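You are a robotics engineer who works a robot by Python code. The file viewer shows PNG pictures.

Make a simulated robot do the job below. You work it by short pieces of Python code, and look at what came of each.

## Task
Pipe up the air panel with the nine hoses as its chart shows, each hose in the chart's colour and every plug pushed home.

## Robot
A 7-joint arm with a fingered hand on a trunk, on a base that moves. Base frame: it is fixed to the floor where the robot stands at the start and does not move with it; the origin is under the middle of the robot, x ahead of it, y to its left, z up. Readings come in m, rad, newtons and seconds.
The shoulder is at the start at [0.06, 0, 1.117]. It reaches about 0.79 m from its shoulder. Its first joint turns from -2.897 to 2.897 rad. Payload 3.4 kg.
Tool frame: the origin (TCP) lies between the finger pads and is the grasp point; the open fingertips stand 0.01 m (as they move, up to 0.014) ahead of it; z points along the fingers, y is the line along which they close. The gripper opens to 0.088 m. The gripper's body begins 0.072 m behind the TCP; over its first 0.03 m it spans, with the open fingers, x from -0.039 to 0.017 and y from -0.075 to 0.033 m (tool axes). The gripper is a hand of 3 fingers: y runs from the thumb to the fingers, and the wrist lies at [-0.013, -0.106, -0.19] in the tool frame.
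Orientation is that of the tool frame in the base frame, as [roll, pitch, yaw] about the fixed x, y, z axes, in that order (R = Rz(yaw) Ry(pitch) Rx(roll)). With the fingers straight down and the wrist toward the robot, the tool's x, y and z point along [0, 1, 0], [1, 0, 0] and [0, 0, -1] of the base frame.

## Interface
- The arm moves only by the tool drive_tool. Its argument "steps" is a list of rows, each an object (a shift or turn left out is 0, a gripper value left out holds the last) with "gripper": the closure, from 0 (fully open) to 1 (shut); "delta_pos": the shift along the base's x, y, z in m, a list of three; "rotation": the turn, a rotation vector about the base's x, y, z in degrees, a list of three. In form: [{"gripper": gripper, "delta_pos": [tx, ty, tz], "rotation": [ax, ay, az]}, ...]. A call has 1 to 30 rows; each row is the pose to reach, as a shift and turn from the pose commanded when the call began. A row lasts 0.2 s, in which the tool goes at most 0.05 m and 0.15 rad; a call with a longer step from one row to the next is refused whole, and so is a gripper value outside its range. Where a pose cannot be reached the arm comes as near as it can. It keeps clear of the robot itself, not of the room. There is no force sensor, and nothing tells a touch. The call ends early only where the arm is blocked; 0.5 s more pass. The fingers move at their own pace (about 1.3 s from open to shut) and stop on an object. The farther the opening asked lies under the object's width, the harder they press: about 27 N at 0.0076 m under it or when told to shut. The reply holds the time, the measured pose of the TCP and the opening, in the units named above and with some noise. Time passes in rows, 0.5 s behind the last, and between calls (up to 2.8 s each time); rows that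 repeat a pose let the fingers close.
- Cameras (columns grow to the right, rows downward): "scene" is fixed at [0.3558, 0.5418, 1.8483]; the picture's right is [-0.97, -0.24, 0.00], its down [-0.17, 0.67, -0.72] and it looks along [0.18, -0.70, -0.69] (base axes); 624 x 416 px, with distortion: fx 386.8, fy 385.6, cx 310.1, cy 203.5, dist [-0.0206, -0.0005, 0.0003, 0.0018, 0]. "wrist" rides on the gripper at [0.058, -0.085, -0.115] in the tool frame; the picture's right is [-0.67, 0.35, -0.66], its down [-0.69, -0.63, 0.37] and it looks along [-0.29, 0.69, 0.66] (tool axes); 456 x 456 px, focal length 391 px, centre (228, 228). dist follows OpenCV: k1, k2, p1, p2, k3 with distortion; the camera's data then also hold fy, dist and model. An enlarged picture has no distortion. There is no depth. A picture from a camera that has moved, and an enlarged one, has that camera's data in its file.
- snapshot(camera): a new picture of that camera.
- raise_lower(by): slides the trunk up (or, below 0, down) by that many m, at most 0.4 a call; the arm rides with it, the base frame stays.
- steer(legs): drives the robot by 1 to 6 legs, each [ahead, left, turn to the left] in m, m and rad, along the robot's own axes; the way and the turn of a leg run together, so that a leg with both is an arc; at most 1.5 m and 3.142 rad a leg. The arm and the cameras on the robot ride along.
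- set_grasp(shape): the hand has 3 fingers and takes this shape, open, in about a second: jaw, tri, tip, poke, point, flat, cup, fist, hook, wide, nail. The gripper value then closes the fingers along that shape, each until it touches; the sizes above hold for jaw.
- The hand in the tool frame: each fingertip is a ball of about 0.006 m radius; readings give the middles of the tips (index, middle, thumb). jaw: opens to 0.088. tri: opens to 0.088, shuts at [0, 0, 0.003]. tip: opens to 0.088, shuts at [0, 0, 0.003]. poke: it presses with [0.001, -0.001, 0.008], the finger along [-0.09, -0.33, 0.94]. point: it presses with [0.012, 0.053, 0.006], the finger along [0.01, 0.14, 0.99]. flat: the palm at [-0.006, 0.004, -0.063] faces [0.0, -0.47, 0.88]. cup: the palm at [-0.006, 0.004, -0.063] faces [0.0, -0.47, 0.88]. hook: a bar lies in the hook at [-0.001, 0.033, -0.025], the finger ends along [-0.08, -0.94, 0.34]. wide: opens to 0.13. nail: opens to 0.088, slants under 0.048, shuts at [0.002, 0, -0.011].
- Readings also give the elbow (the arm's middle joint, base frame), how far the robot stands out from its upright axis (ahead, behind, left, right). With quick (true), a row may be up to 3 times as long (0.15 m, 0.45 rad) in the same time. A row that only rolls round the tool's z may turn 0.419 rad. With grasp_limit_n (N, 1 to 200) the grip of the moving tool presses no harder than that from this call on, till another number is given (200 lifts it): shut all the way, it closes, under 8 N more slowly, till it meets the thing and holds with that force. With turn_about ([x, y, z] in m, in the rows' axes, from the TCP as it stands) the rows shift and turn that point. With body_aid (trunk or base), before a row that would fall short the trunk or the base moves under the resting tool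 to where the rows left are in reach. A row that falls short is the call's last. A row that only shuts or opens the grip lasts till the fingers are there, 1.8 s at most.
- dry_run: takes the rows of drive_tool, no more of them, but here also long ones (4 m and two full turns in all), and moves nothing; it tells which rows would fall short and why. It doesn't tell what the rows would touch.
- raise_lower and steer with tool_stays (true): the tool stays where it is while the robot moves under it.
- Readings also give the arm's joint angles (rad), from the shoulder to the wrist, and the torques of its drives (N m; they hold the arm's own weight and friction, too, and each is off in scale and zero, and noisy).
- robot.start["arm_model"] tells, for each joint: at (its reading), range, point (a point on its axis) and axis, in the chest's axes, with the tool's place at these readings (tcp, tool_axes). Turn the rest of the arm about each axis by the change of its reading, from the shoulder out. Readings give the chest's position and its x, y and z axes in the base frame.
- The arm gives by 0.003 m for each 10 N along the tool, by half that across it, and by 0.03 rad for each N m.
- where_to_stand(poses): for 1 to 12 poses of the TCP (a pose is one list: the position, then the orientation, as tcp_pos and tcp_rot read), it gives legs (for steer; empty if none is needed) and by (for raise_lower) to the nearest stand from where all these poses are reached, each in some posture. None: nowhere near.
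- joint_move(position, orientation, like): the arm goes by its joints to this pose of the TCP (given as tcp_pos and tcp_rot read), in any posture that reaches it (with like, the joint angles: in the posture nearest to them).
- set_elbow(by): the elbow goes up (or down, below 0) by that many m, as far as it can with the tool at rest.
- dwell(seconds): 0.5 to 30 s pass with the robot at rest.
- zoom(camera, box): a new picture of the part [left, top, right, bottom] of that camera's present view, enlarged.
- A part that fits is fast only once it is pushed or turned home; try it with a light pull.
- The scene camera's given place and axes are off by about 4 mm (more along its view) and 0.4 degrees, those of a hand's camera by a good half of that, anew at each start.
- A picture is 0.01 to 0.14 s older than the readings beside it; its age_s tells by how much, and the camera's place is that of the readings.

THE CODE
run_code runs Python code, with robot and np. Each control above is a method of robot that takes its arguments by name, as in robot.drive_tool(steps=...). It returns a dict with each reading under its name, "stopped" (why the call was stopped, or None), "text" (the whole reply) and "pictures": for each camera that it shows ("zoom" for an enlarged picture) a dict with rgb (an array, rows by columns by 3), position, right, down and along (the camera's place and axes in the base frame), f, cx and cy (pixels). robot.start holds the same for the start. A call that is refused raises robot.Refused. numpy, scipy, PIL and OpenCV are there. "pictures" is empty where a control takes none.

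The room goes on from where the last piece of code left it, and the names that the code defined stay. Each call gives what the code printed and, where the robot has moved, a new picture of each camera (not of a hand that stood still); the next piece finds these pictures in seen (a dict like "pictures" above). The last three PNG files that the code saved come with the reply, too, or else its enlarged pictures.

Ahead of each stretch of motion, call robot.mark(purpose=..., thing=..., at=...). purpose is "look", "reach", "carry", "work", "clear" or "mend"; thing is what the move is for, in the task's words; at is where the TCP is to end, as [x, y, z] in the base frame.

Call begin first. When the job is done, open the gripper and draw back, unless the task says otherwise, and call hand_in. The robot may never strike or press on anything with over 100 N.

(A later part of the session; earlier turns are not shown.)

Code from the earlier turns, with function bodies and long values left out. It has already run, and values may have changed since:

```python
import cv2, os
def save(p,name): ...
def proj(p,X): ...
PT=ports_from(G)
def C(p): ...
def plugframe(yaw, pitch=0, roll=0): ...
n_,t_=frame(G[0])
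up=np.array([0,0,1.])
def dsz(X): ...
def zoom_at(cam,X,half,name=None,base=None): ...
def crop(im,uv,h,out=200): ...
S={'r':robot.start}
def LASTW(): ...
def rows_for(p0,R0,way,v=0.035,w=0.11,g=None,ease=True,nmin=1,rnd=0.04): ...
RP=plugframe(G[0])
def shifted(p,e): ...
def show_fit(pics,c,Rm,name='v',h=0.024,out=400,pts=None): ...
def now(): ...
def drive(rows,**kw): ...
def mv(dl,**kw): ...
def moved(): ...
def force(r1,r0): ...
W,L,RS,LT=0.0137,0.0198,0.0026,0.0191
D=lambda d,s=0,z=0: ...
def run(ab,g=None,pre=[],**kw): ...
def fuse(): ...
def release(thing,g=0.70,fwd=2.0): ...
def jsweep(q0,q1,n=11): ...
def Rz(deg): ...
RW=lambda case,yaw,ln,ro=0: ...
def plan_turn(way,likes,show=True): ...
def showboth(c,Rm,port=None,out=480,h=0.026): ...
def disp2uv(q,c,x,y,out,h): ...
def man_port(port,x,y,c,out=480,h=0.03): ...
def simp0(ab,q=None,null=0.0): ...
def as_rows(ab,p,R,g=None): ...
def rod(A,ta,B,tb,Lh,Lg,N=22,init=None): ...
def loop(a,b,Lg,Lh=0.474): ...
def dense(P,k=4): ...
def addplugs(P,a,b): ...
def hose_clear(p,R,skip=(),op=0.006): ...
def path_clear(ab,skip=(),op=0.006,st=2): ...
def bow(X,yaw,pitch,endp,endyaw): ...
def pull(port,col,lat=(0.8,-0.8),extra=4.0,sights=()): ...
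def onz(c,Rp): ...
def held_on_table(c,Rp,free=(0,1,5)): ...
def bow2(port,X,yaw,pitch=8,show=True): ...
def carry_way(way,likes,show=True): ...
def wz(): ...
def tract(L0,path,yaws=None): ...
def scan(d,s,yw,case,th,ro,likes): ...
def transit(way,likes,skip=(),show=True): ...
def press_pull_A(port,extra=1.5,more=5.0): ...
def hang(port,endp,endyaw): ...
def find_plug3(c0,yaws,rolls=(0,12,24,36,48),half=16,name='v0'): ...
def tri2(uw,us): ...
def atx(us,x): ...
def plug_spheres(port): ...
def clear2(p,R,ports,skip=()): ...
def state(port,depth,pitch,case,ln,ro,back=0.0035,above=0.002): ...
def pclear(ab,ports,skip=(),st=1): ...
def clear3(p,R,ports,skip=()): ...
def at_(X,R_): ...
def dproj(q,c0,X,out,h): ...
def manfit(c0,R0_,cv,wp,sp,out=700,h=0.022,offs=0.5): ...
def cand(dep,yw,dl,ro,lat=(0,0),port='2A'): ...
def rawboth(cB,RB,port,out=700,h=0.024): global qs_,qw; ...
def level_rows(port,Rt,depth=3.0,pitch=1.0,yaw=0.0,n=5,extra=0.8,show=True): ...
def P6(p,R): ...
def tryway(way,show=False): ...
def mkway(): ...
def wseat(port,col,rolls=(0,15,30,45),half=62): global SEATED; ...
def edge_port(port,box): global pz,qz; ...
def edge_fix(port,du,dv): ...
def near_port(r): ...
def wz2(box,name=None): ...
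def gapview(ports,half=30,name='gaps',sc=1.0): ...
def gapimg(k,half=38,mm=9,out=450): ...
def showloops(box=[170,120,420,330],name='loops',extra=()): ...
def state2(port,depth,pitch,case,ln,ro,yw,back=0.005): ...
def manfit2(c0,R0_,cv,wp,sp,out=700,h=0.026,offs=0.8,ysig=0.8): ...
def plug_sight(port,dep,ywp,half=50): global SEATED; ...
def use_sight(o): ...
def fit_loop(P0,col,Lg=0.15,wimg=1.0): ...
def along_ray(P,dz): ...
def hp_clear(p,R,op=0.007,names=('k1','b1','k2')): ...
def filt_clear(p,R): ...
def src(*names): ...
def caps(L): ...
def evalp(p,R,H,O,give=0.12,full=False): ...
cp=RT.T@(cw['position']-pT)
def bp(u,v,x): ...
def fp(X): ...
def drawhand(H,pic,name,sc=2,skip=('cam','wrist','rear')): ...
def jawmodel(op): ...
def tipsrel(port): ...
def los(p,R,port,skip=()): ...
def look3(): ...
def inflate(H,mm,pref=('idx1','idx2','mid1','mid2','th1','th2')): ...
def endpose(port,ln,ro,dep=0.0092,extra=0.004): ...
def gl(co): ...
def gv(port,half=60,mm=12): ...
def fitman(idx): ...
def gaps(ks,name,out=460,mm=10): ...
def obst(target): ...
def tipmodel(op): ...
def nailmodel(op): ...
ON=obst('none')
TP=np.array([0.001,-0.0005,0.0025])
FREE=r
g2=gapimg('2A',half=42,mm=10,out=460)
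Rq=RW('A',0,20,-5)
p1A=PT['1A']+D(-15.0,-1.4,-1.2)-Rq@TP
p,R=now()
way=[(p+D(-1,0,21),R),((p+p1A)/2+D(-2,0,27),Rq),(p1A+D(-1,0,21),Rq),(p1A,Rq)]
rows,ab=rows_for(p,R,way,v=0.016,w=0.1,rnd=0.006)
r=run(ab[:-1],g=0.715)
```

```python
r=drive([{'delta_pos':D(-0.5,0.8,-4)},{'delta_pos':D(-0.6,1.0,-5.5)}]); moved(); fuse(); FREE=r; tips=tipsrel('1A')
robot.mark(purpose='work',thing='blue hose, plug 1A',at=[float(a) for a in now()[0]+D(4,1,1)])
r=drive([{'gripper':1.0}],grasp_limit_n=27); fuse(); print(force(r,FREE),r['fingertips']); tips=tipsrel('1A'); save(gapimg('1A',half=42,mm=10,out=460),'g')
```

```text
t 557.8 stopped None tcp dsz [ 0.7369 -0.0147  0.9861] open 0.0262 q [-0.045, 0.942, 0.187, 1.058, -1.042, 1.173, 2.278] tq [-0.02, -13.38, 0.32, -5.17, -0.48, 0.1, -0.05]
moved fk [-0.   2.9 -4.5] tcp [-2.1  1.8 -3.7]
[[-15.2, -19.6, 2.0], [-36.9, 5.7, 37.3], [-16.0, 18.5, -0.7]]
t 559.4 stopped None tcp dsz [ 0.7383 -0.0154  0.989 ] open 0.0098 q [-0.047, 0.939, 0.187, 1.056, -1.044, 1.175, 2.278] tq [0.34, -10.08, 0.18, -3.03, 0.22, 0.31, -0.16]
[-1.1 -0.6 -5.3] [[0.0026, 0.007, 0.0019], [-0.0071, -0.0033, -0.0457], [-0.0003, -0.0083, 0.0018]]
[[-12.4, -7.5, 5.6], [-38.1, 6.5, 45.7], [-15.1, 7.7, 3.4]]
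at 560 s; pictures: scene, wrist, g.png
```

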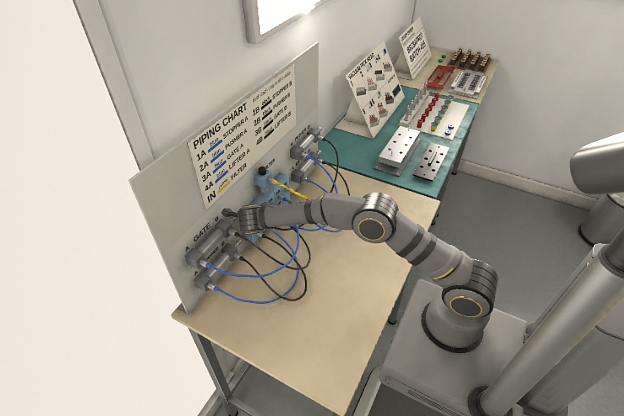

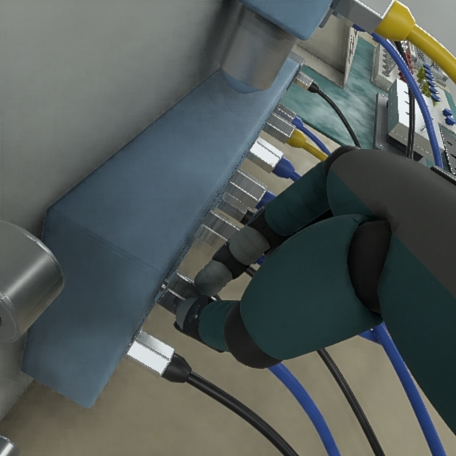

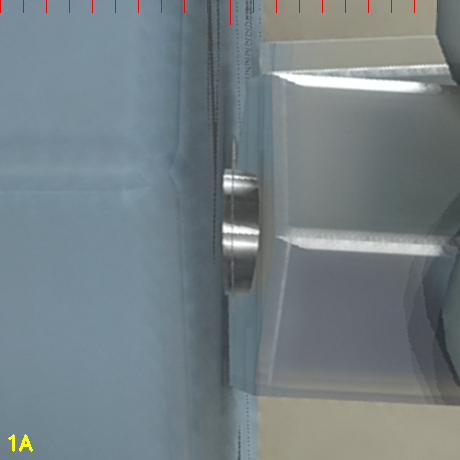

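```python
robot.mark(purpose='mend',thing='blue hose, plug 1A',at=[float(a) for a in now()[0]+D(0,0,-6)])
r=drive([{'gripper':0.74},{'delta_pos':D(0,-0.4,-2.5),'gripper':0.74},{'delta_pos':D(0,-0.5,-3.5),'gripper':0.74}]); moved(); fuse(); FREE=r; print(r['fingertips']); tips=tipsrel('1A'); save(gapimg('1A',half=42,mm=10,out=460),'g')
```

```text
t 561.5 stopped None tcp dsz [ 0.7377 -0.0148  0.9824] open 0.0234 q [-0.045, 0.944, 0.183, 1.068, -1.045, 1.164, 2.286] tq [0.14, -13.81, 0.15, -4.62, -0.5, 0.03, -0.02]
moved fk [-1.6 -1.7 -6.8] tcp [-0.7  0.6 -6.6]
[[-0.0004, 0.0167, 0.0032], [-0.007, -0.0028, -0.0405], [-0.0002, -0.0178, 0.0019]]
[[-15.9, -16.9, -2.9], [-37.2, 5.8, 34.0], [-16.1, 17.6, -4.5]]
at 561 s; pictures: scene, wrist, g.png
```

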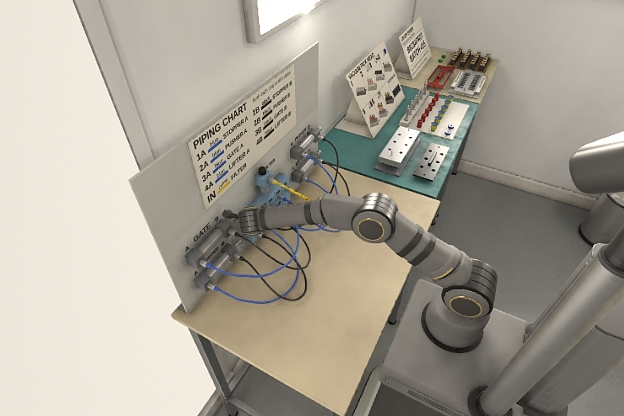

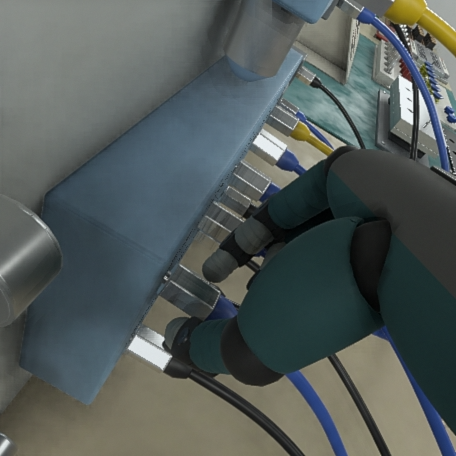

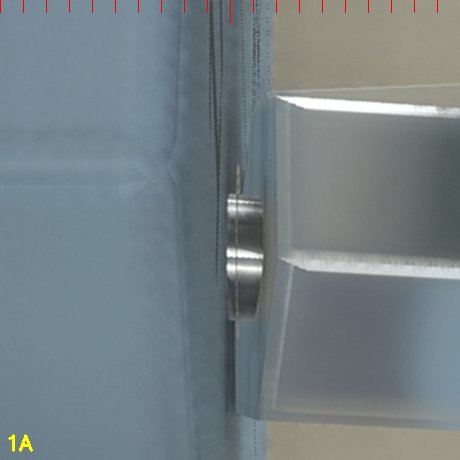

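```python
robot.mark(purpose='work',thing='blue hose, plug 1A',at=[float(a) for a in now()[0]+D(4,1,3)])
r=drive([{'delta_pos':D(0,0,-0.5),'gripper':0.80},{'delta_pos':D(0,0,-0.5),'gripper':1.0}],grasp_limit_n=27); moved(); fuse(); print(force(r,FREE),r['fingertips']); tips=tipsrel('1A'); save(gapimg('1A',half=42,mm=10,out=460),'g')
```

```text
t 562.9 stopped None tcp dsz [ 0.7353 -0.0145  0.9845] open 0.0139 q [-0.045, 0.934, 0.182, 1.079, -1.045, 1.164, 2.29] tq [-0.04, -11.18, 0.39, -3.44, -0.05, -0.02, -0.06]
moved fk [-1.4 -0.3  2.2] tcp [-2.4  0.3  2.1]
[ 0.1  0.1 -3.8] [[0.0017, 0.0091, 0.0019], [-0.0065, -0.0019, -0.0472], [0.0013, -0.01, 0.0009]]
[[-16.2, -9.5, 0.8], [-40.9, 5.3, 42.8], [-16.8, 9.6, -0.1]]
at 563 s; pictures: scene, wrist, g.png
```

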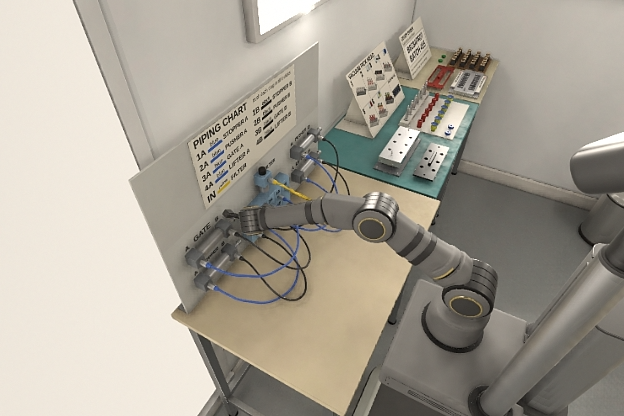

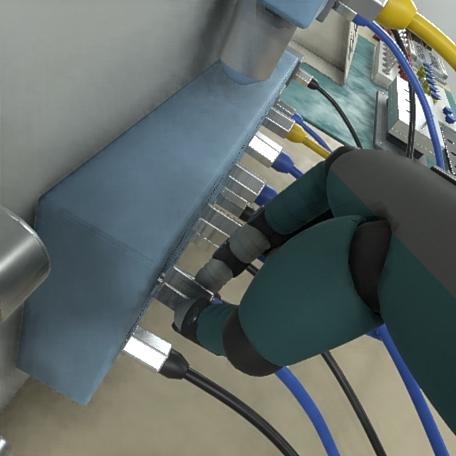

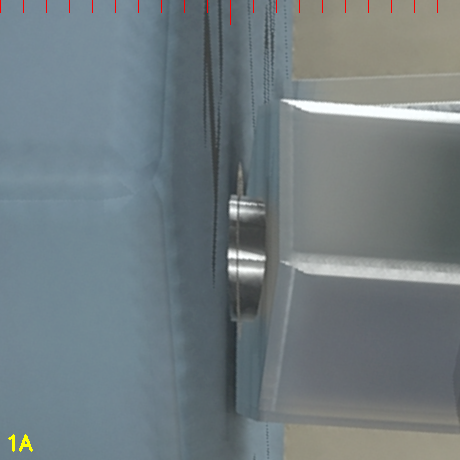

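```python
pz_=zoom_at('wrist',PT['1A']-n_*0.014,66); q=C(shifted(pz_,S['e'])); cv_=PT['1A']-n_*0.014
Rm=RP@plugframe(*np.radians([1,9,5])); c_=PT['1A']+Rm[:,0]*(0.0078-LT)-up*0.0005; show_fit([q],c_,Rm,h=0.026,out=800,pts=list(tips[[0,2]])+[PT['1A']+0.0032*(np.cos(a)*t_+np.sin(a)*up) for a in np.arange(8)*np.pi/4])
save(crop(np.asarray(pz_['rgb']).astype(np.uint8),proj(q,c_),0.026*q['f']/np.linalg.norm(c_-q['position']),800),'raw')
```

```text
at 563 s; pictures: v.png, raw.png
```

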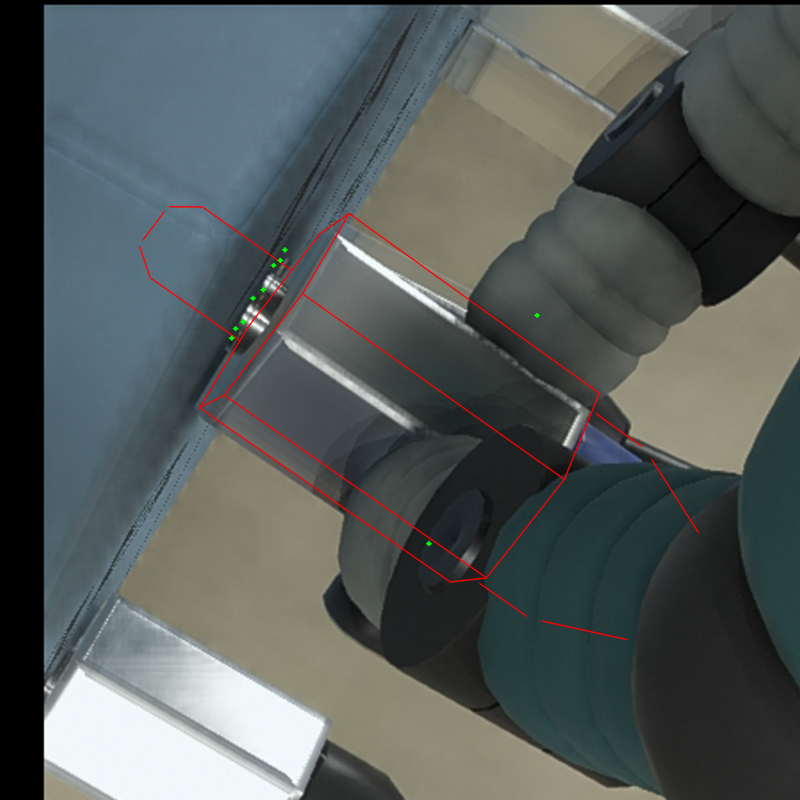

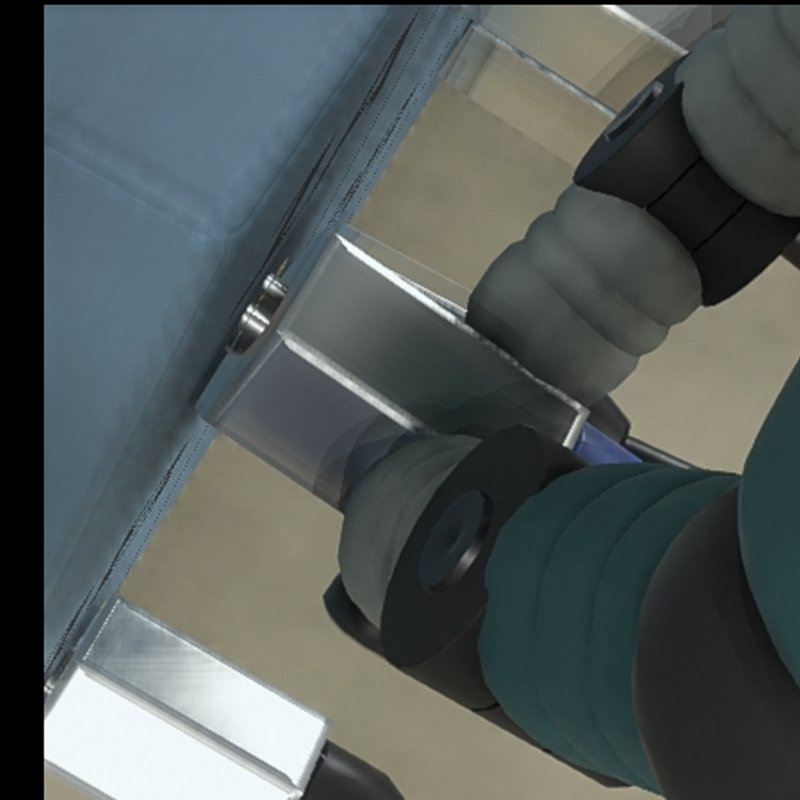

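```python
robot.mark(purpose='mend',thing='blue hose, plug 1A',at=[float(a) for a in now()[0]+D(0,0,-6)])
r=drive([{'gripper':0.76},{'delta_pos':D(0.3,0,-2.5),'gripper':0.76},{'delta_pos':D(0.5,0,-3.8),'gripper':0.76}]); moved(); fuse(); FREE=r; print(r['fingertips']); tips=tipsrel('1A')
r=drive([{'gripper':1.0}],grasp_limit_n=27); moved(); fuse(); print(force(r,FREE),r['fingertips']); tips=tipsrel('1A'); save(gapimg('1A',half=42,mm=10,out=460),'g')
```

```text
t 564.6 stopped None tcp dsz [ 0.7363 -0.0158  0.9775] open 0.0234 q [-0.047, 0.946, 0.178, 1.079, -1.047, 1.155, 2.297] tq [0.35, -14.1, -0.08, -4.93, -0.58, 0.24, 0.0]
moved fk [ 0.4  0.2 -6.6] tcp [ 1.  -1.3 -7. ]
[[0.0006, 0.0122, 0.0018], [-0.0066, -0.0027, -0.0459], [0.0009, -0.0143, 0.0014]]
[[-16.8, -13.0, -6.2], [-40.1, 5.6, 34.6], [-16.5, 13.5, -8.0]]
t 565.6 stopped None tcp dsz [ 0.7353 -0.0157  0.9733] open 0.0103 q [-0.047, 0.951, 0.178, 1.082, -1.047, 1.154, 2.302] tq [-0.54, -19.59, -0.05, -9.26, -1.96, -0.44, 0.26]
moved fk [-1.4 -1.3 -3.9] tcp [-1.   0.2 -4.2]
[4.2 1.  9. ] [[0.003, 0.0024, 0.0008], [-0.0072, -0.0034, -0.0475], [-0.0002, -0.0042, -0.0008]]
[[-14.8, -3.4, -9.0], [-40.9, 6.1, 32.2], [-18.3, 3.2, -9.2]]
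at 566 s; pictures: scene, wrist, g.png
```

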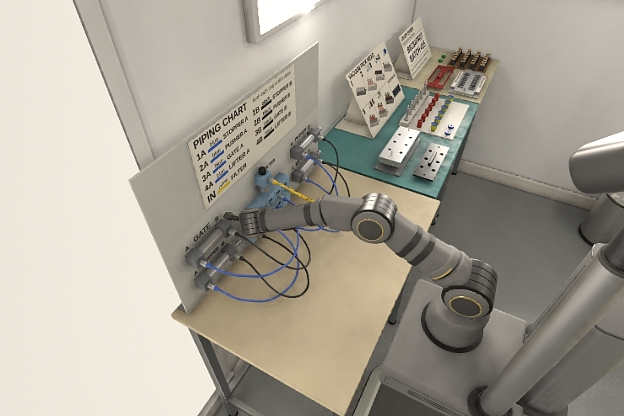

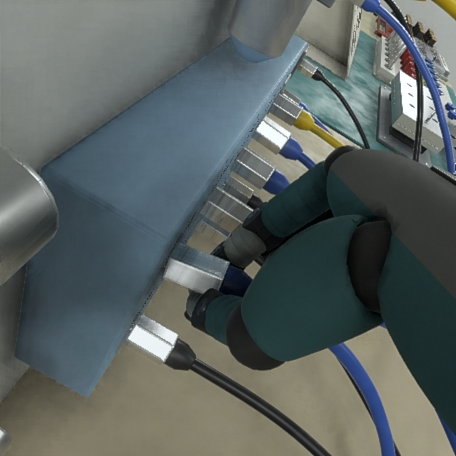

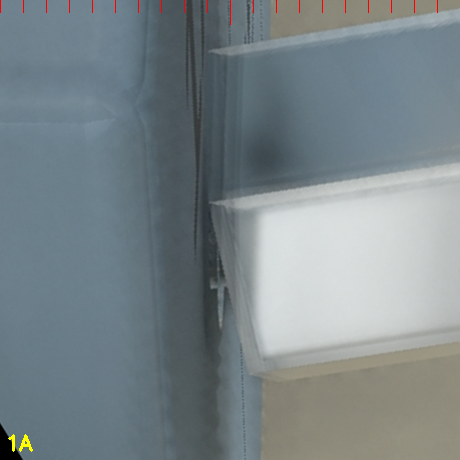

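```python
robot.mark(purpose='mend',thing='blue hose, plug 1A',at=[float(a) for a in PT['1A']+D(-25,0,2)])
r=drive([{'gripper':0.73},{'delta_pos':D(-4,0,3),'gripper':0.73},{'delta_pos':D(-8,0,6),'gripper':0.73}]); moved(); fuse(); FREE=r; print(r['fingertips']); tips=tipsrel('1A'); save(gapimg('1A',half=42,mm=10,out=460),'g')
pz_=zoom_at('wrist',PT['1A']-n_*0.016,70); q=C(shifted(pz_,S['e'])); cv_=PT['1A']-n_*0.014
save(crop(np.asarray(pz_['rgb']).astype(np.uint8),proj(q,cv_),0.026*q['f']/np.linalg.norm(cv_-q['position']),800),'raw')
```

```text
t 567.4 stopped None tcp dsz [ 0.7269 -0.0164  0.9838] open 0.022 q [-0.045, 0.899, 0.176, 1.14, -1.045, 1.148, 2.313] tq [-0.13, -13.86, 0.43, -4.68, -0.42, 0.23, -0.05]
moved fk [-6.3  1.  10.5] tcp [-8.4 -0.7 10.5]
[[-0.0002, 0.0177, 0.0044], [-0.0081, -0.0044, -0.0395], [0.0004, -0.0195, 0.003]]
[[-24.6, -19.3, -1.3], [-47.2, 6.1, 35.1], [-24.4, 17.9, -2.9]]
at 567 s; pictures: scene, wrist, g.png, raw.png
```

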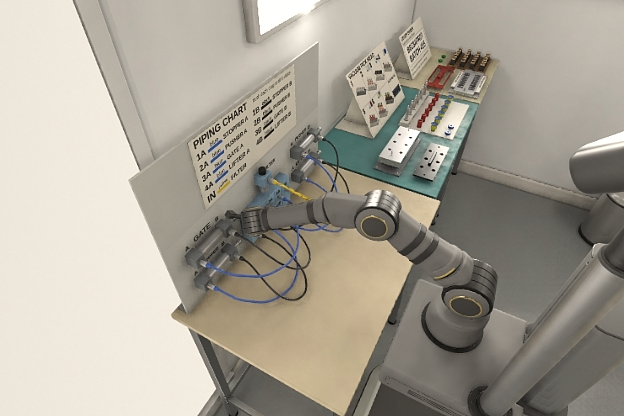

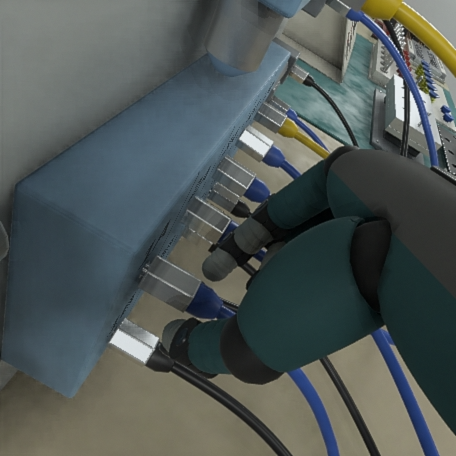

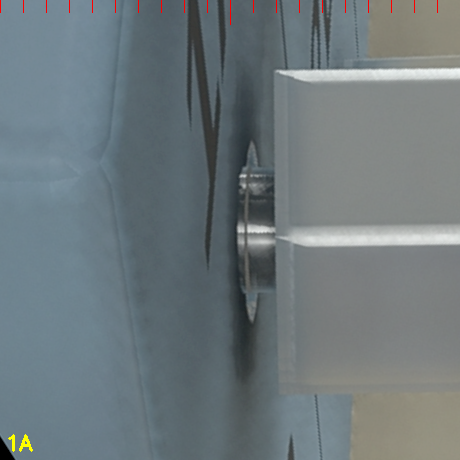

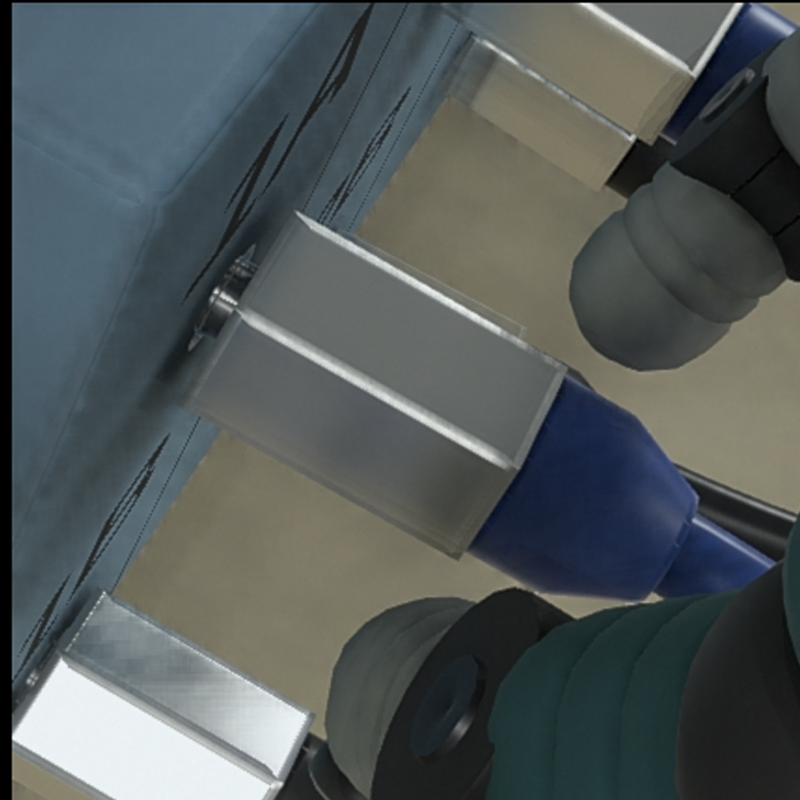

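```python
r=drive([{'delta_pos':D(-2.3,-0.7,-1.5)}]); moved(); fuse(); FREE=r; tips=tipsrel('1A')
robot.mark(purpose='work',thing='blue hose, plug 1A',at=[float(a) for a in now()[0]+D(7,1.5,2)])
r=drive([{'gripper':1.0}],grasp_limit_n=27); moved(); fuse(); print(force(r,FREE),r['fingertips']); tips=tipsrel('1A'); save(gapimg('1A',half=42,mm=10,out=460),'g')
```

```text
t 567.8 stopped None tcp dsz [ 0.7271 -0.0165  0.9833] open 0.022 q [-0.045, 0.894, 0.176, 1.154, -1.047, 1.145, 2.32] tq [-0.18, -13.96, 0.15, -4.62, -0.53, 0.03, 0.01]
moved fk [-2.2  0.2 -1.6] tcp [ 0.2 -0.  -0.5]
[[-25.3, -19.6, -2.8], [-47.9, 5.8, 33.6], [-25.1, 17.6, -4.5]]
t 569.5 stopped None tcp dsz [ 0.7248 -0.018   0.9781] open 0.0048 q [-0.045, 0.899, 0.173, 1.161, -1.049, 1.141, 2.328] tq [-1.48, -19.15, 0.67, -8.88, -1.71, -0.6, 0.21]
moved fk [-1.6 -2.5 -4.8] tcp [-2.4 -1.6 -5.2]
[3.6 1.9 9. ] [[0.002, -0.0024, -0.0007], [-0.0078, -0.0032, -0.0462], [-0.0025, -0.0008, -0.0021]]
[[-27.2, -1.4, -4.0], [-51.9, 3.0, 35.2], [-31.9, -3.0, -4.0]]
at 570 s; pictures: scene, wrist, g.png
```

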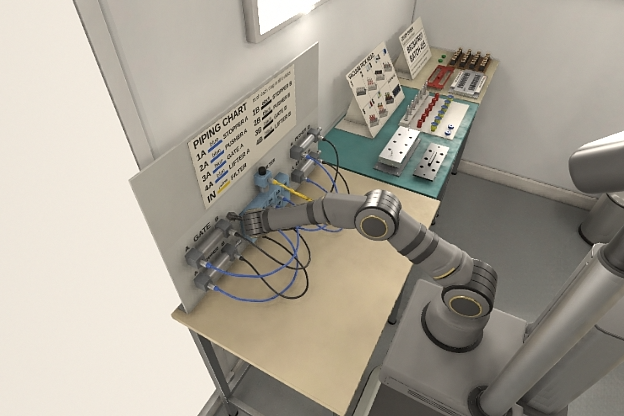

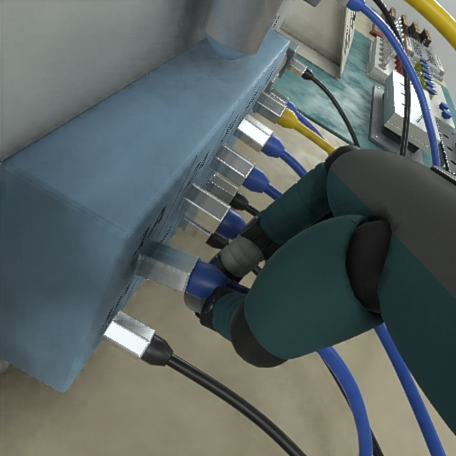

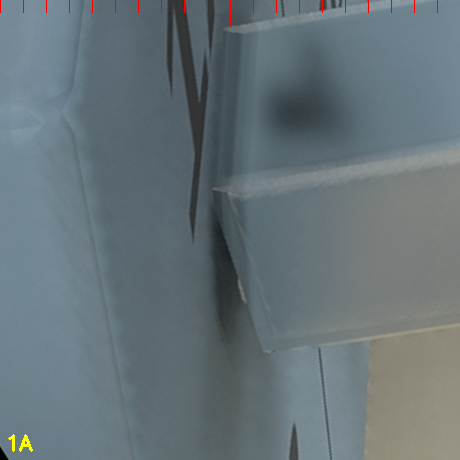

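```python
robot.mark(purpose='mend',thing='blue hose, plug 1A',at=[float(a) for a in PT['1A']+D(-16,0,1)])
r=drive([{'gripper':0.72}]); moved(); fuse(); FREE=r; print(r['fingertips']); tips=tipsrel('1A'); g1=gapimg('1A',half=42,mm=10,out=460); g2=gapimg('2A',half=34,mm=10,out=460); save(np.hstack([g1,g2]),'g')
pz_=zoom_at('wrist',PT['1A']-n_*0.016,70); q=C(shifted(pz_,S['e'])); cv_=PT['1A']-n_*0.014
save(crop(np.asarray(pz_['rgb']).astype(np.uint8),proj(q,cv_),0.026*q['f']/np.linalg.norm(cv_-q['position']),800),'raw')
print(np.round([dproj(q,cv_,PT['1A']+0.0038*(np.cos(a)*t_+np.sin(a)*up),800,0.026) for a in np.arange(8)*np.pi/4]))
```

```text
t 570.9 stopped None tcp dsz [ 0.726  -0.0165  0.9829] open 0.0253 q [-0.045, 0.894, 0.175, 1.157, -1.047, 1.141, 2.321] tq [-0.08, -13.49, 0.35, -4.8, -0.49, 0.13, -0.01]
moved fk [1.6 2.6 3.8] tcp [1.3 1.5 4.8]
[[-0.0001, 0.0195, 0.0029], [-0.0069, -0.0029, -0.0405], [0.0007, -0.0202, 0.0035]]
[[-26.8, -21.4, -1.5], [-48.1, 4.3, 34.8], [-25.7, 18.2, -5.1]]
[[180. 327.]
 [200. 291.]
 [226. 253.]
 [241. 236.]
 [238. 250.]
 [219. 285.]
 [194. 321.]
 [178. 339.]]
at 571 s; pictures: scene, wrist, g.png, raw.png
```

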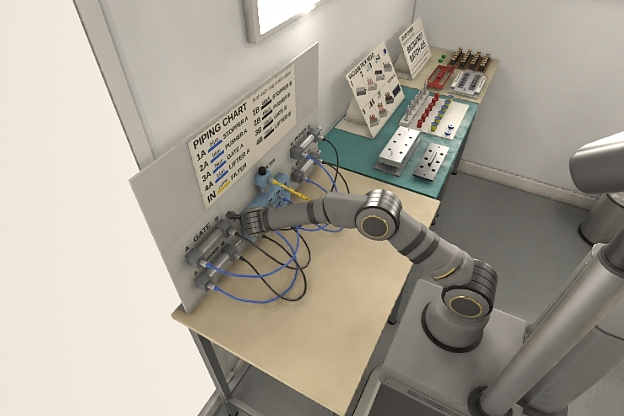

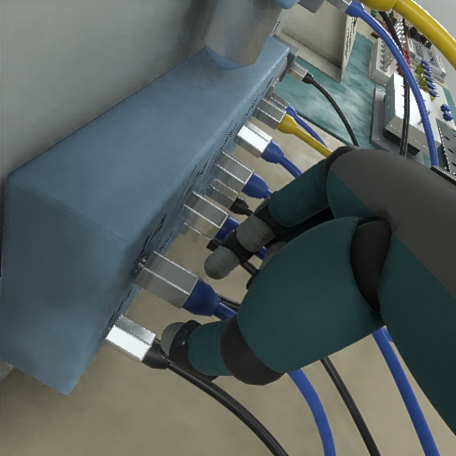

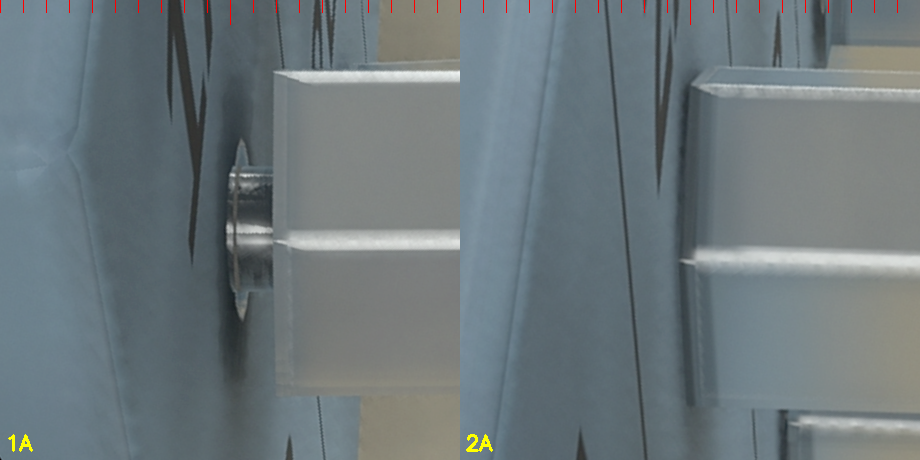

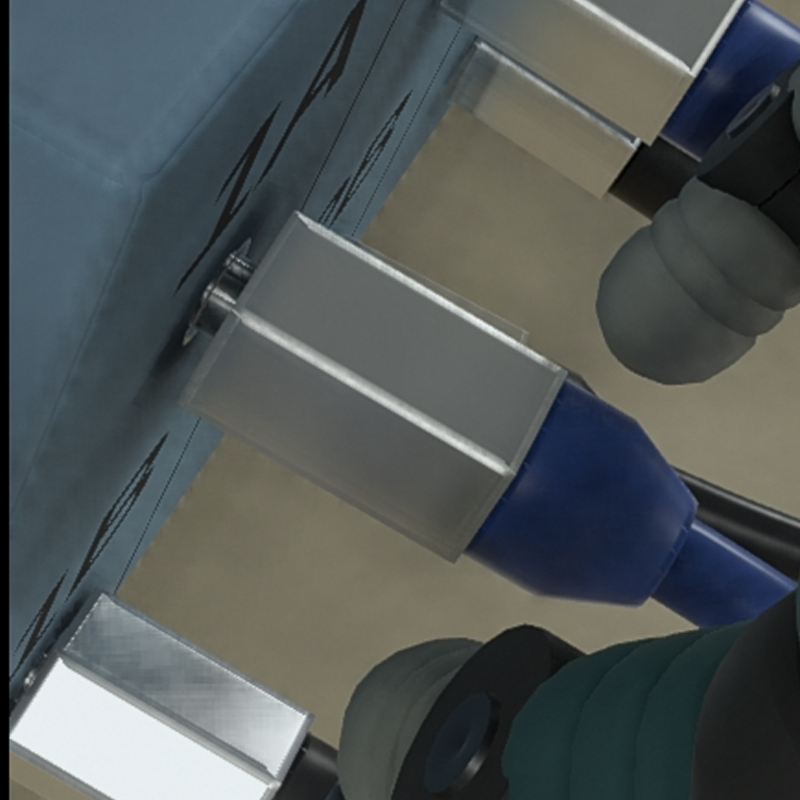

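```python
def tipmodel2(op):
    H=tipmodel(op); P=H[0].copy()
    for i,l in enumerate(H[2]):
        if l.startswith('idx'): P[i,0]-=0.0045*np.clip((P[i,2]+0.06)/0.06,0,1)
    return (P,H[1],H[2])
TP=np.array([0.001,0,0.0022]); Rq=RW('A',0,22,17); p1A=PT['1A']+D(-16.5,-1.25,-1.2)-Rq@TP+D(-0.4,0,0); O1=obst('1A'); p,R=now()
rows,ab=rows_for(p,R,[(p1A,Rq)],v=0.01,w=0.1)
for a,B in ab: print(evalp(a,B,tipmodel2(25),O1,give=0,full=True))
print(evalp(p1A+n_*0.006,Rq,tipmodel2(12),O1,give=0,full=True),np.round(dsz(p1A+Rq@cp),4)); simp0(ab)
```

```text
(np.float64(2.9), {'b1': (10.5, np.str_('th0'), 1.0), 'b4': (7.0, np.str_('idx1'), 0.0), '2A': (2.9, np.str_('idx1'), 0.0)})
(np.float64(1.2), {'b1': (11.4, np.str_('th0'), 1.0), 'b4': (5.9, np.str_('idx1'), 0.0), '2A': (1.2, np.str_('idx1'), 0.0)})
(np.float64(-0.9), {'b4': (4.8, np.str_('idx1'), 0.0), '2A': (-0.9, np.str_('idx1'), 0.0)})
(np.float64(-3.2), {'block': (13.4, np.str_('idx0')), 'b4': (3.7, np.str_('idx1'), 0.0), '2A': (-3.2, np.str_('idx1'), 0.0)})
(np.float64(-5.3), {'block': (11.7, np.str_('idx0')), 'b4': (2.9, np.str_('idx1'), 0.0), '2A': (-5.3, np.str_('idx1'), 0.0)})
(np.float64(-6.3), {'block': (10.8, np.str_('idx0')), 'b4': (2.5, np.str_('idx1'), 0.0), '2A': (-6.3, np.str_('idx1'), 0.0)})
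(np.float64(-1.8), {'block': (4.8, np.str_('idx0')), 'b4': (9.4, np.str_('idx1'), 0.0), '2A': (-1.8, np.str_('idx1'), 0.0)}) [0.7428 0.0275 1.1314]
sim end [ 0.19  0.84  0.35  1.17 -0.79  0.97  2.16] err 0.0 elbow [ 0.356 -0.003  1.27 ] min|J6| 0.97 margin [2.67 1.18 2.22 1.14 1.83 0.89 0.69]
at 571 s; pictures: none, as the robot has not moved
```

```python
for ln in (22,28,34):
    for ro in (-5,3,6,9):
        Rq=RW('A',0,ln,ro); p1A=PT['1A']+D(-16.9,-1.25,-1.2)-Rq@TP
        print(ln,ro,[evalp(p1A,Rq,tipmodel2(op),O1,give=0,full=True)[1].get('2A',[99])[:2] for op in (25,20,10)])
p,R=now(); print('now',evalp(p,R,tipmodel2(25),O1,give=0,full=True))
im=cv2.resize(np.asarray(LASTW()['rgb']).astype(np.uint8),None,fx=2,fy=2,interpolation=cv2.INTER_CUBIC)
drawhand(tipmodel2(27),shifted(LASTW(),S['e']),'hw',skip=('cam','wrist','rear','palmA','palmB','mid0','mid1','mid2','th2'))
```

```text
22 -5 [(3.2, np.str_('idx1')), (5.0, np.str_('idx1')), (9.3, np.str_('idx1'))]
22 3 [(-0.2, np.str_('idx1')), (2.0, np.str_('idx1')), (6.3, np.str_('idx1'))]
22 6 [(-1.3, np.str_('idx1')), (0.6, np.str_('idx1')), (5.0, np.str_('idx1'))]
22 9 [(-2.7, np.str_('idx1')), (-0.6, np.str_('idx1')), (3.6, np.str_('idx1'))]
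28 -5 [(3.0, np.str_('idx1')), (4.8, np.str_('idx1')), (9.1, np.str_('idx1'))]
28 3 [(-0.3, np.str_('idx1')), (1.8, np.str_('idx1')), (6.2, np.str_('idx1'))]
28 6 [(-1.4, np.str_('idx1')), (0.5, np.str_('idx1')), (4.9, np.str_('idx1'))]
28 9 [(-2.7, np.str_('idx1')), (-0.6, np.str_('idx1')), (3.6, np.str_('idx1'))]
34 -5 [(2.7, np.str_('idx1')), (4.5, np.str_('idx1')), (8.9, np.str_('idx1'))]
34 3 [(-0.4, np.str_('idx1')), (1.7, np.str_('idx1')), (6.1, np.str_('idx1'))]
34 6 [(-1.4, np.str_('idx1')), (0.5, np.str_('idx1')), (4.8, np.str_('idx1'))]
34 9 [(-2.7, np.str_('idx1')), (-0.6, np.str_('idx1')), (3.6, np.str_('idx1'))]
now (np.float64(3.8), {'b1': (10.1, np.str_('th0'), 1.0), 'b4': (7.6, np.str_('idx1'), 0.0), '2A': (3.8, np.str_('idx1'), 0.0)})
at 571 s; pictures: hw.png
```

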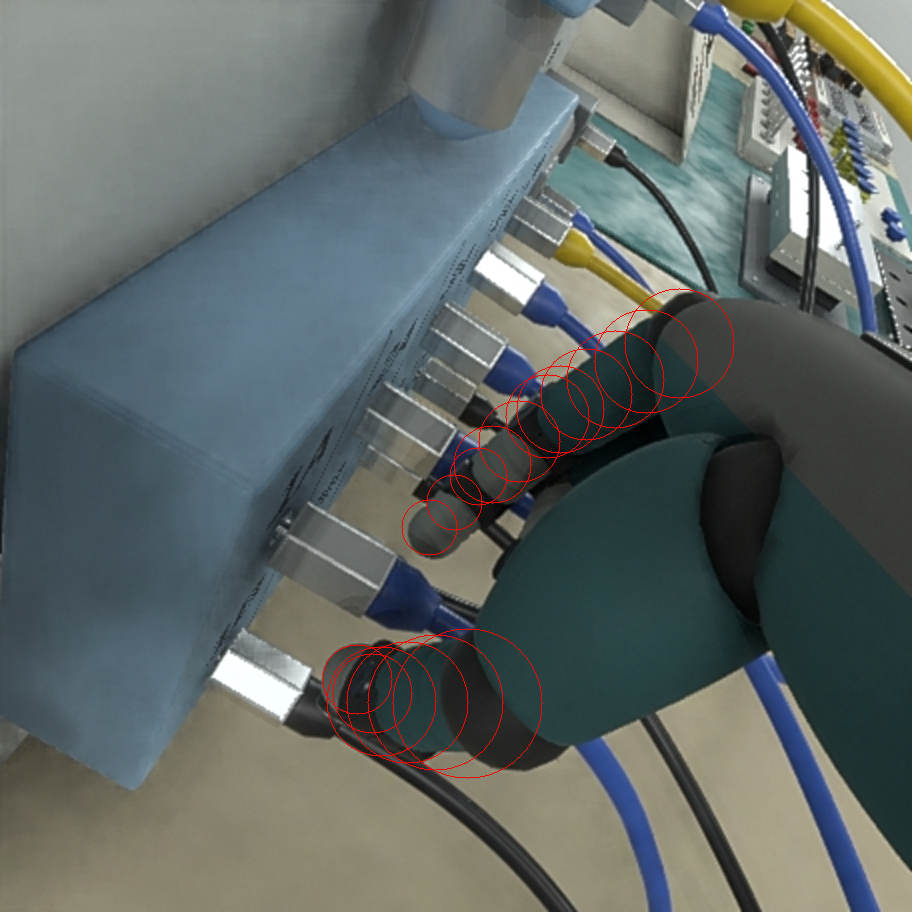

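```python
Rq=RW('A',0,22,5); p1A=PT['1A']+D(-17.0,-0.8,-1.2)-Rq@TP; p,R=now()
rows,ab=rows_for(p,R,[(p1A,Rq)],v=0.008,w=0.08)
r=run(ab,g=0.745); moved(); fuse(); FREE=r; print(r['fingertips']); tips=tipsrel('1A'); g1=gapimg('1A',half=42,mm=10,out=460); g2=gapimg('2A',half=34,mm=10,out=460); save(np.hstack([g1,g2]),'g'); print('camera',np.round(dsz(C(LASTW())['position']),4))
pz_=zoom_at('wrist',PT['1A']-n_*0.016,70); q=C(shifted(pz_,S['e']))
Rm=RP@plugframe(*np.radians([3.7,4.7,-11])); c_=PT['1A']+Rm[:,0]*(0.0073-LT)-up*0.0003; show_fit([q],c_,Rm,h=0.026,out=700,pts=list(tips[[0,2]])+[PT['1A']+0.0032*(np.cos(a)*t_+np.sin(a)*up) for a in np.arange(8)*np.pi/4])
```

```text
t 572.1 stopped None tcp dsz [ 0.736  -0.0147  0.9825] open 0.0217 q [0.044, 0.88, 0.239, 1.134, -0.937, 1.061, 2.26] tq [0.32, -13.94, 0.83, -4.77, -0.33, -0.06, -0.04]
  err mm [ 1.4  1.2 -1.2] [ 1.   0.8 -1.3] deg [-0.2  0.3 -0.2]
moved fk [9.6 1.6 1.1] tcp [ 9.9  1.9 -0.4]
[[-0.0002, 0.017, 0.0031], [-0.0073, -0.003, -0.0394], [-0.0001, -0.0179, 0.0027]]
[[-16.7, -16.6, -5.2], [-38.9, 0.3, 33.2], [-16.6, 18.1, -1.8]]
camera [0.7452 0.0599 1.1176]
at 572 s; pictures: scene, wrist, g.png, v.png
```

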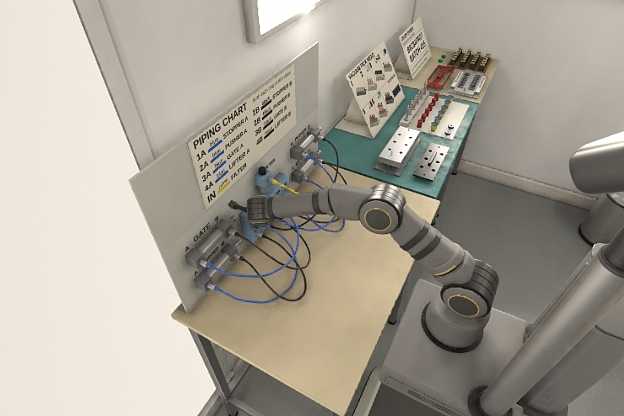

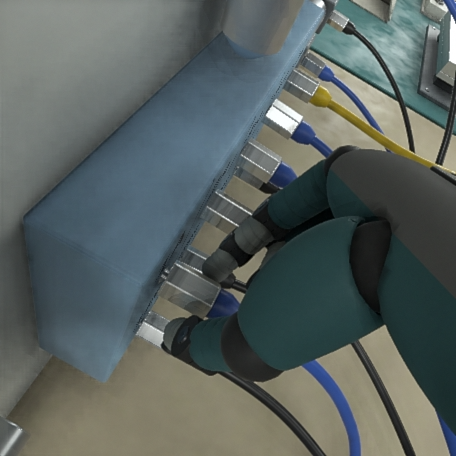

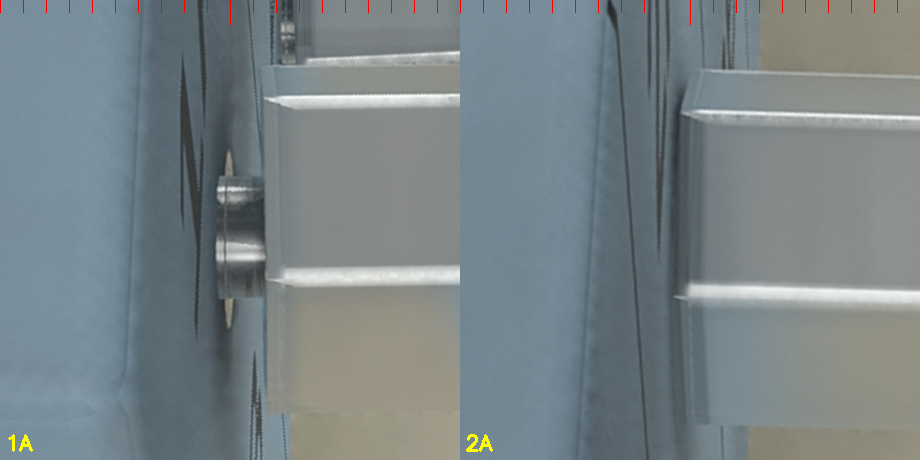

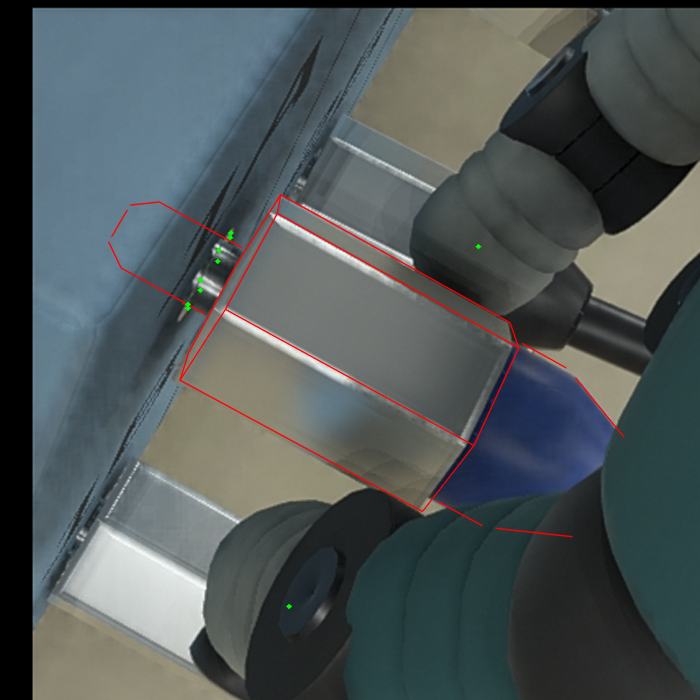

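```python
robot.mark(purpose='work',thing='blue hose, plug 1A',at=[float(a) for a in now()[0]+D(5,0,2)])
r=drive([{'delta_pos':D(-1,-1.4,1.5)},{'delta_pos':D(-1,-1.4,1.5),'gripper':1.0}],grasp_limit_n=12); moved(); fuse(); print(force(r,FREE),r['fingertips']); tips=tipsrel('1A'); save(gapimg('1A',half=42,mm=10,out=460),'g')
```

```text
t 573.6 stopped None tcp dsz [ 0.7346 -0.0165  0.9845] open 0.0103 q [0.049, 0.869, 0.237, 1.147, -0.935, 1.058, 2.258] tq [0.07, -14.79, 0.31, -5.75, -0.7, -0.07, 0.05]
moved fk [-1.8 -2.8  1.7] tcp [-1.4 -1.8  2. ]
[ 0.4 -0.3  2.1] [[0.0021, 0.0104, 0.0025], [-0.0066, -0.0025, -0.0442], [0.0001, -0.011, 0.0025]]
[[-16.1, -11.9, -1.4], [-41.3, -2.2, 39.8], [-17.8, 9.5, -0.3]]
at 574 s; pictures: scene, wrist, g.png
```

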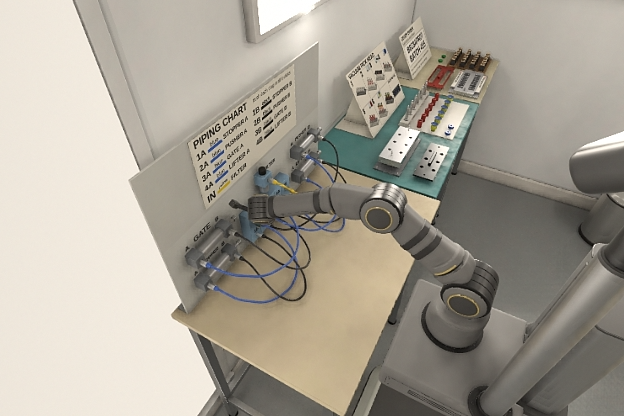

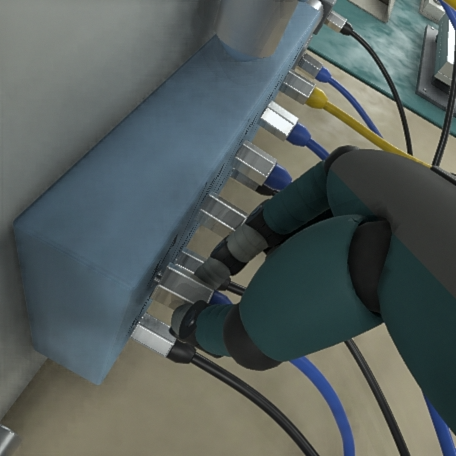

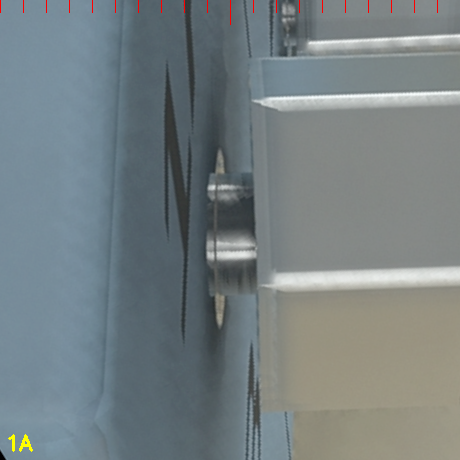

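```python
r=drive([{'delta_pos':D(0,0.5,0.2),'gripper':1.0},{'delta_pos':D(2,1.1,0.4),'gripper':1.0},{'delta_pos':D(4.5,1.6,0.6),'gripper':1.0}],grasp_limit_n=27); moved(); fuse(); print(force(r,FREE),r['fingertips']); tips=tipsrel('1A'); save(gapimg('1A',half=42,mm=10,out=460),'g')
```

```text
t 574.8 stopped None tcp dsz [ 0.7363 -0.0167  0.9843] open 0.0075 q [0.047, 0.885, 0.237, 1.121, -0.932, 1.063, 2.248] tq [-1.17, -15.33, 1.83, -6.88, -0.88, -1.61, 0.16]
moved fk [ 3.1 -1.2 -0.7] tcp [ 1.7 -0.2 -0.2]
[7.6 1.6 0.8] [[0.0006, 0.0101, 0.003], [-0.0059, -0.0012, -0.0492], [-0.0023, -0.0094, 0.0018]]
[[-15.8, -11.7, -2.2], [-41.1, -4.4, 44.6], [-18.9, 7.7, -0.5]]
at 575 s; pictures: scene, wrist, g.png
```

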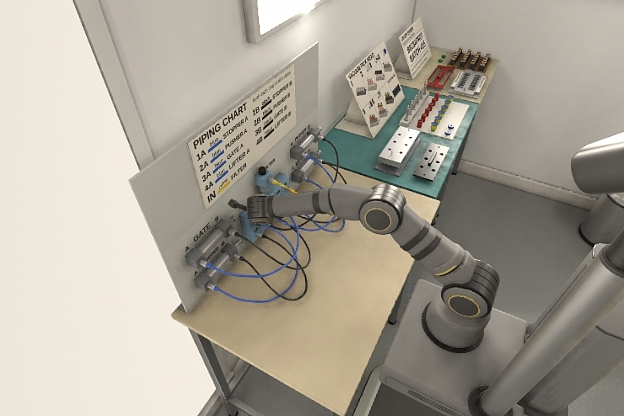

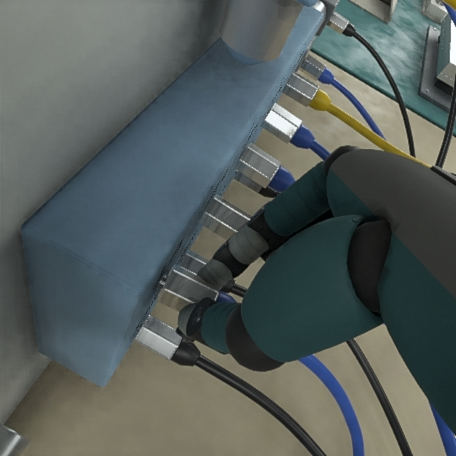

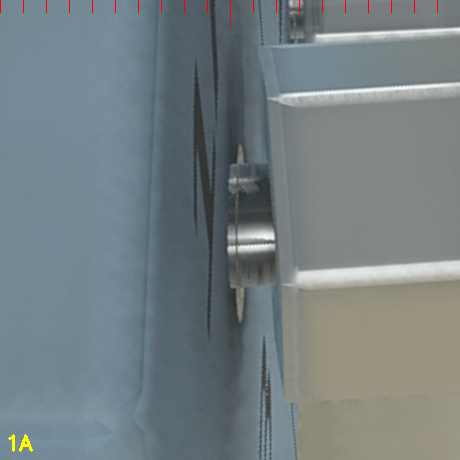

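```python
r=mv([(1.5,1.6,0.3),(4,2.6,0.6),(6.5,3.2,0.8)]); moved(); fuse(); print(force(r,FREE),r['fingertips']); tips=tipsrel('1A'); print('camera',np.round(dsz(C(LASTW())['position']),4)); save(gapimg('1A',half=42,mm=10,out=460),'g')
```

```text
t 575.9 stopped None tcp dsz [ 0.7388 -0.0138  0.9856] open 0.0081 q [0.038, 0.909, 0.239, 1.075, -0.927, 1.086, 2.234] tq [-3.15, -16.64, 2.81, -9.09, -1.05, -2.92, 0.26]
moved fk [4.3 2.7 1. ] tcp [2.5 2.8 1.3]
[13.3  4.1  2.7] [[-0.0002, 0.012, 0.0027], [-0.0059, -0.0012, -0.0492], [-0.0032, -0.009, 0.0008]]
[[-13.1, -11.6, -1.5], [-37.4, -2.1, 45.6], [-16.4, 9.3, 0.9]]
camera [0.7505 0.0592 1.1202]
at 576 s; pictures: scene, wrist, g.png
```

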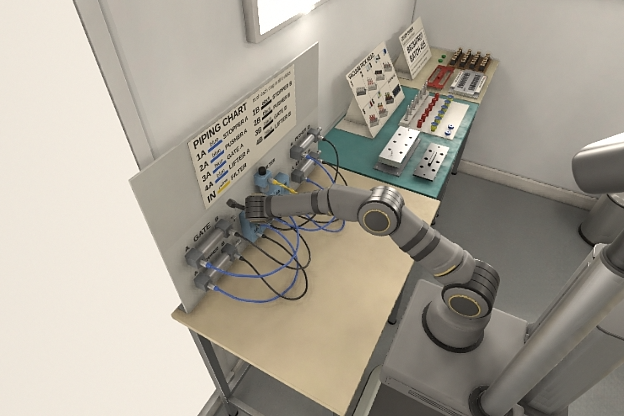

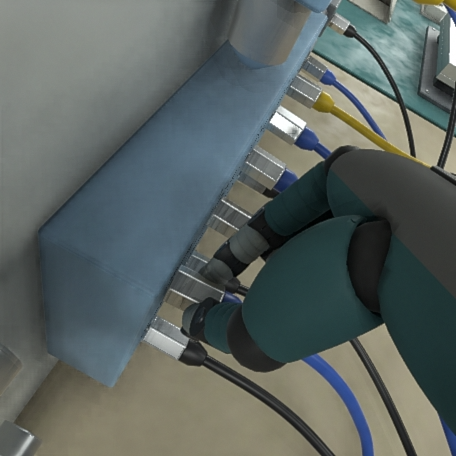

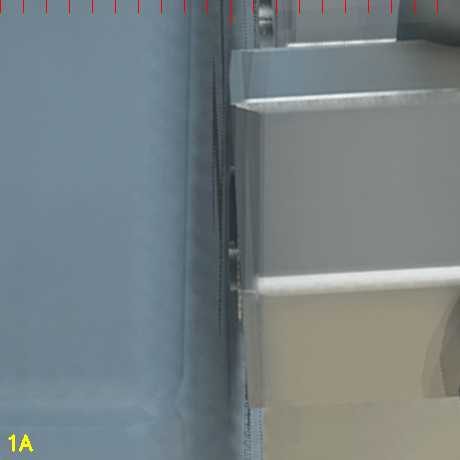

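```python
r=mv([(0.8,1.3,-0.5),(0.8,1.3,-0.5),(-4,-0.3,-0.7),(-8.6,-1.9,-0.9)]); moved(); fuse(); print(force(r,FREE),r['fingertips']); tips=tipsrel('1A'); print('camera',np.round(dsz(C(LASTW())['position']),4)); save(gapimg('1A',half=42,mm=10,out=460),'g')
```

```text
t 577.6 stopped None tcp dsz [ 0.7377 -0.0146  0.9847] open 0.008 q [0.042, 0.876, 0.234, 1.133, -0.932, 1.054, 2.251] tq [0.02, -15.35, 0.79, -5.45, -0.46, 0.05, 0.02]
moved fk [-4.1  1.7  0.2] tcp [-1.  -0.8 -0.9]
[-1.1  0.4  2.7] [[-0.0002, 0.0098, 0.0024], [-0.0059, -0.0012, -0.0492], [0.0011, -0.0096, 0.0023]]
[[-15.2, -9.4, -1.9], [-39.8, -2.4, 44.6], [-14.1, 9.9, 0.3]]
camera [0.7456 0.0598 1.1197]
at 578 s; pictures: scene, wrist, g.png
```

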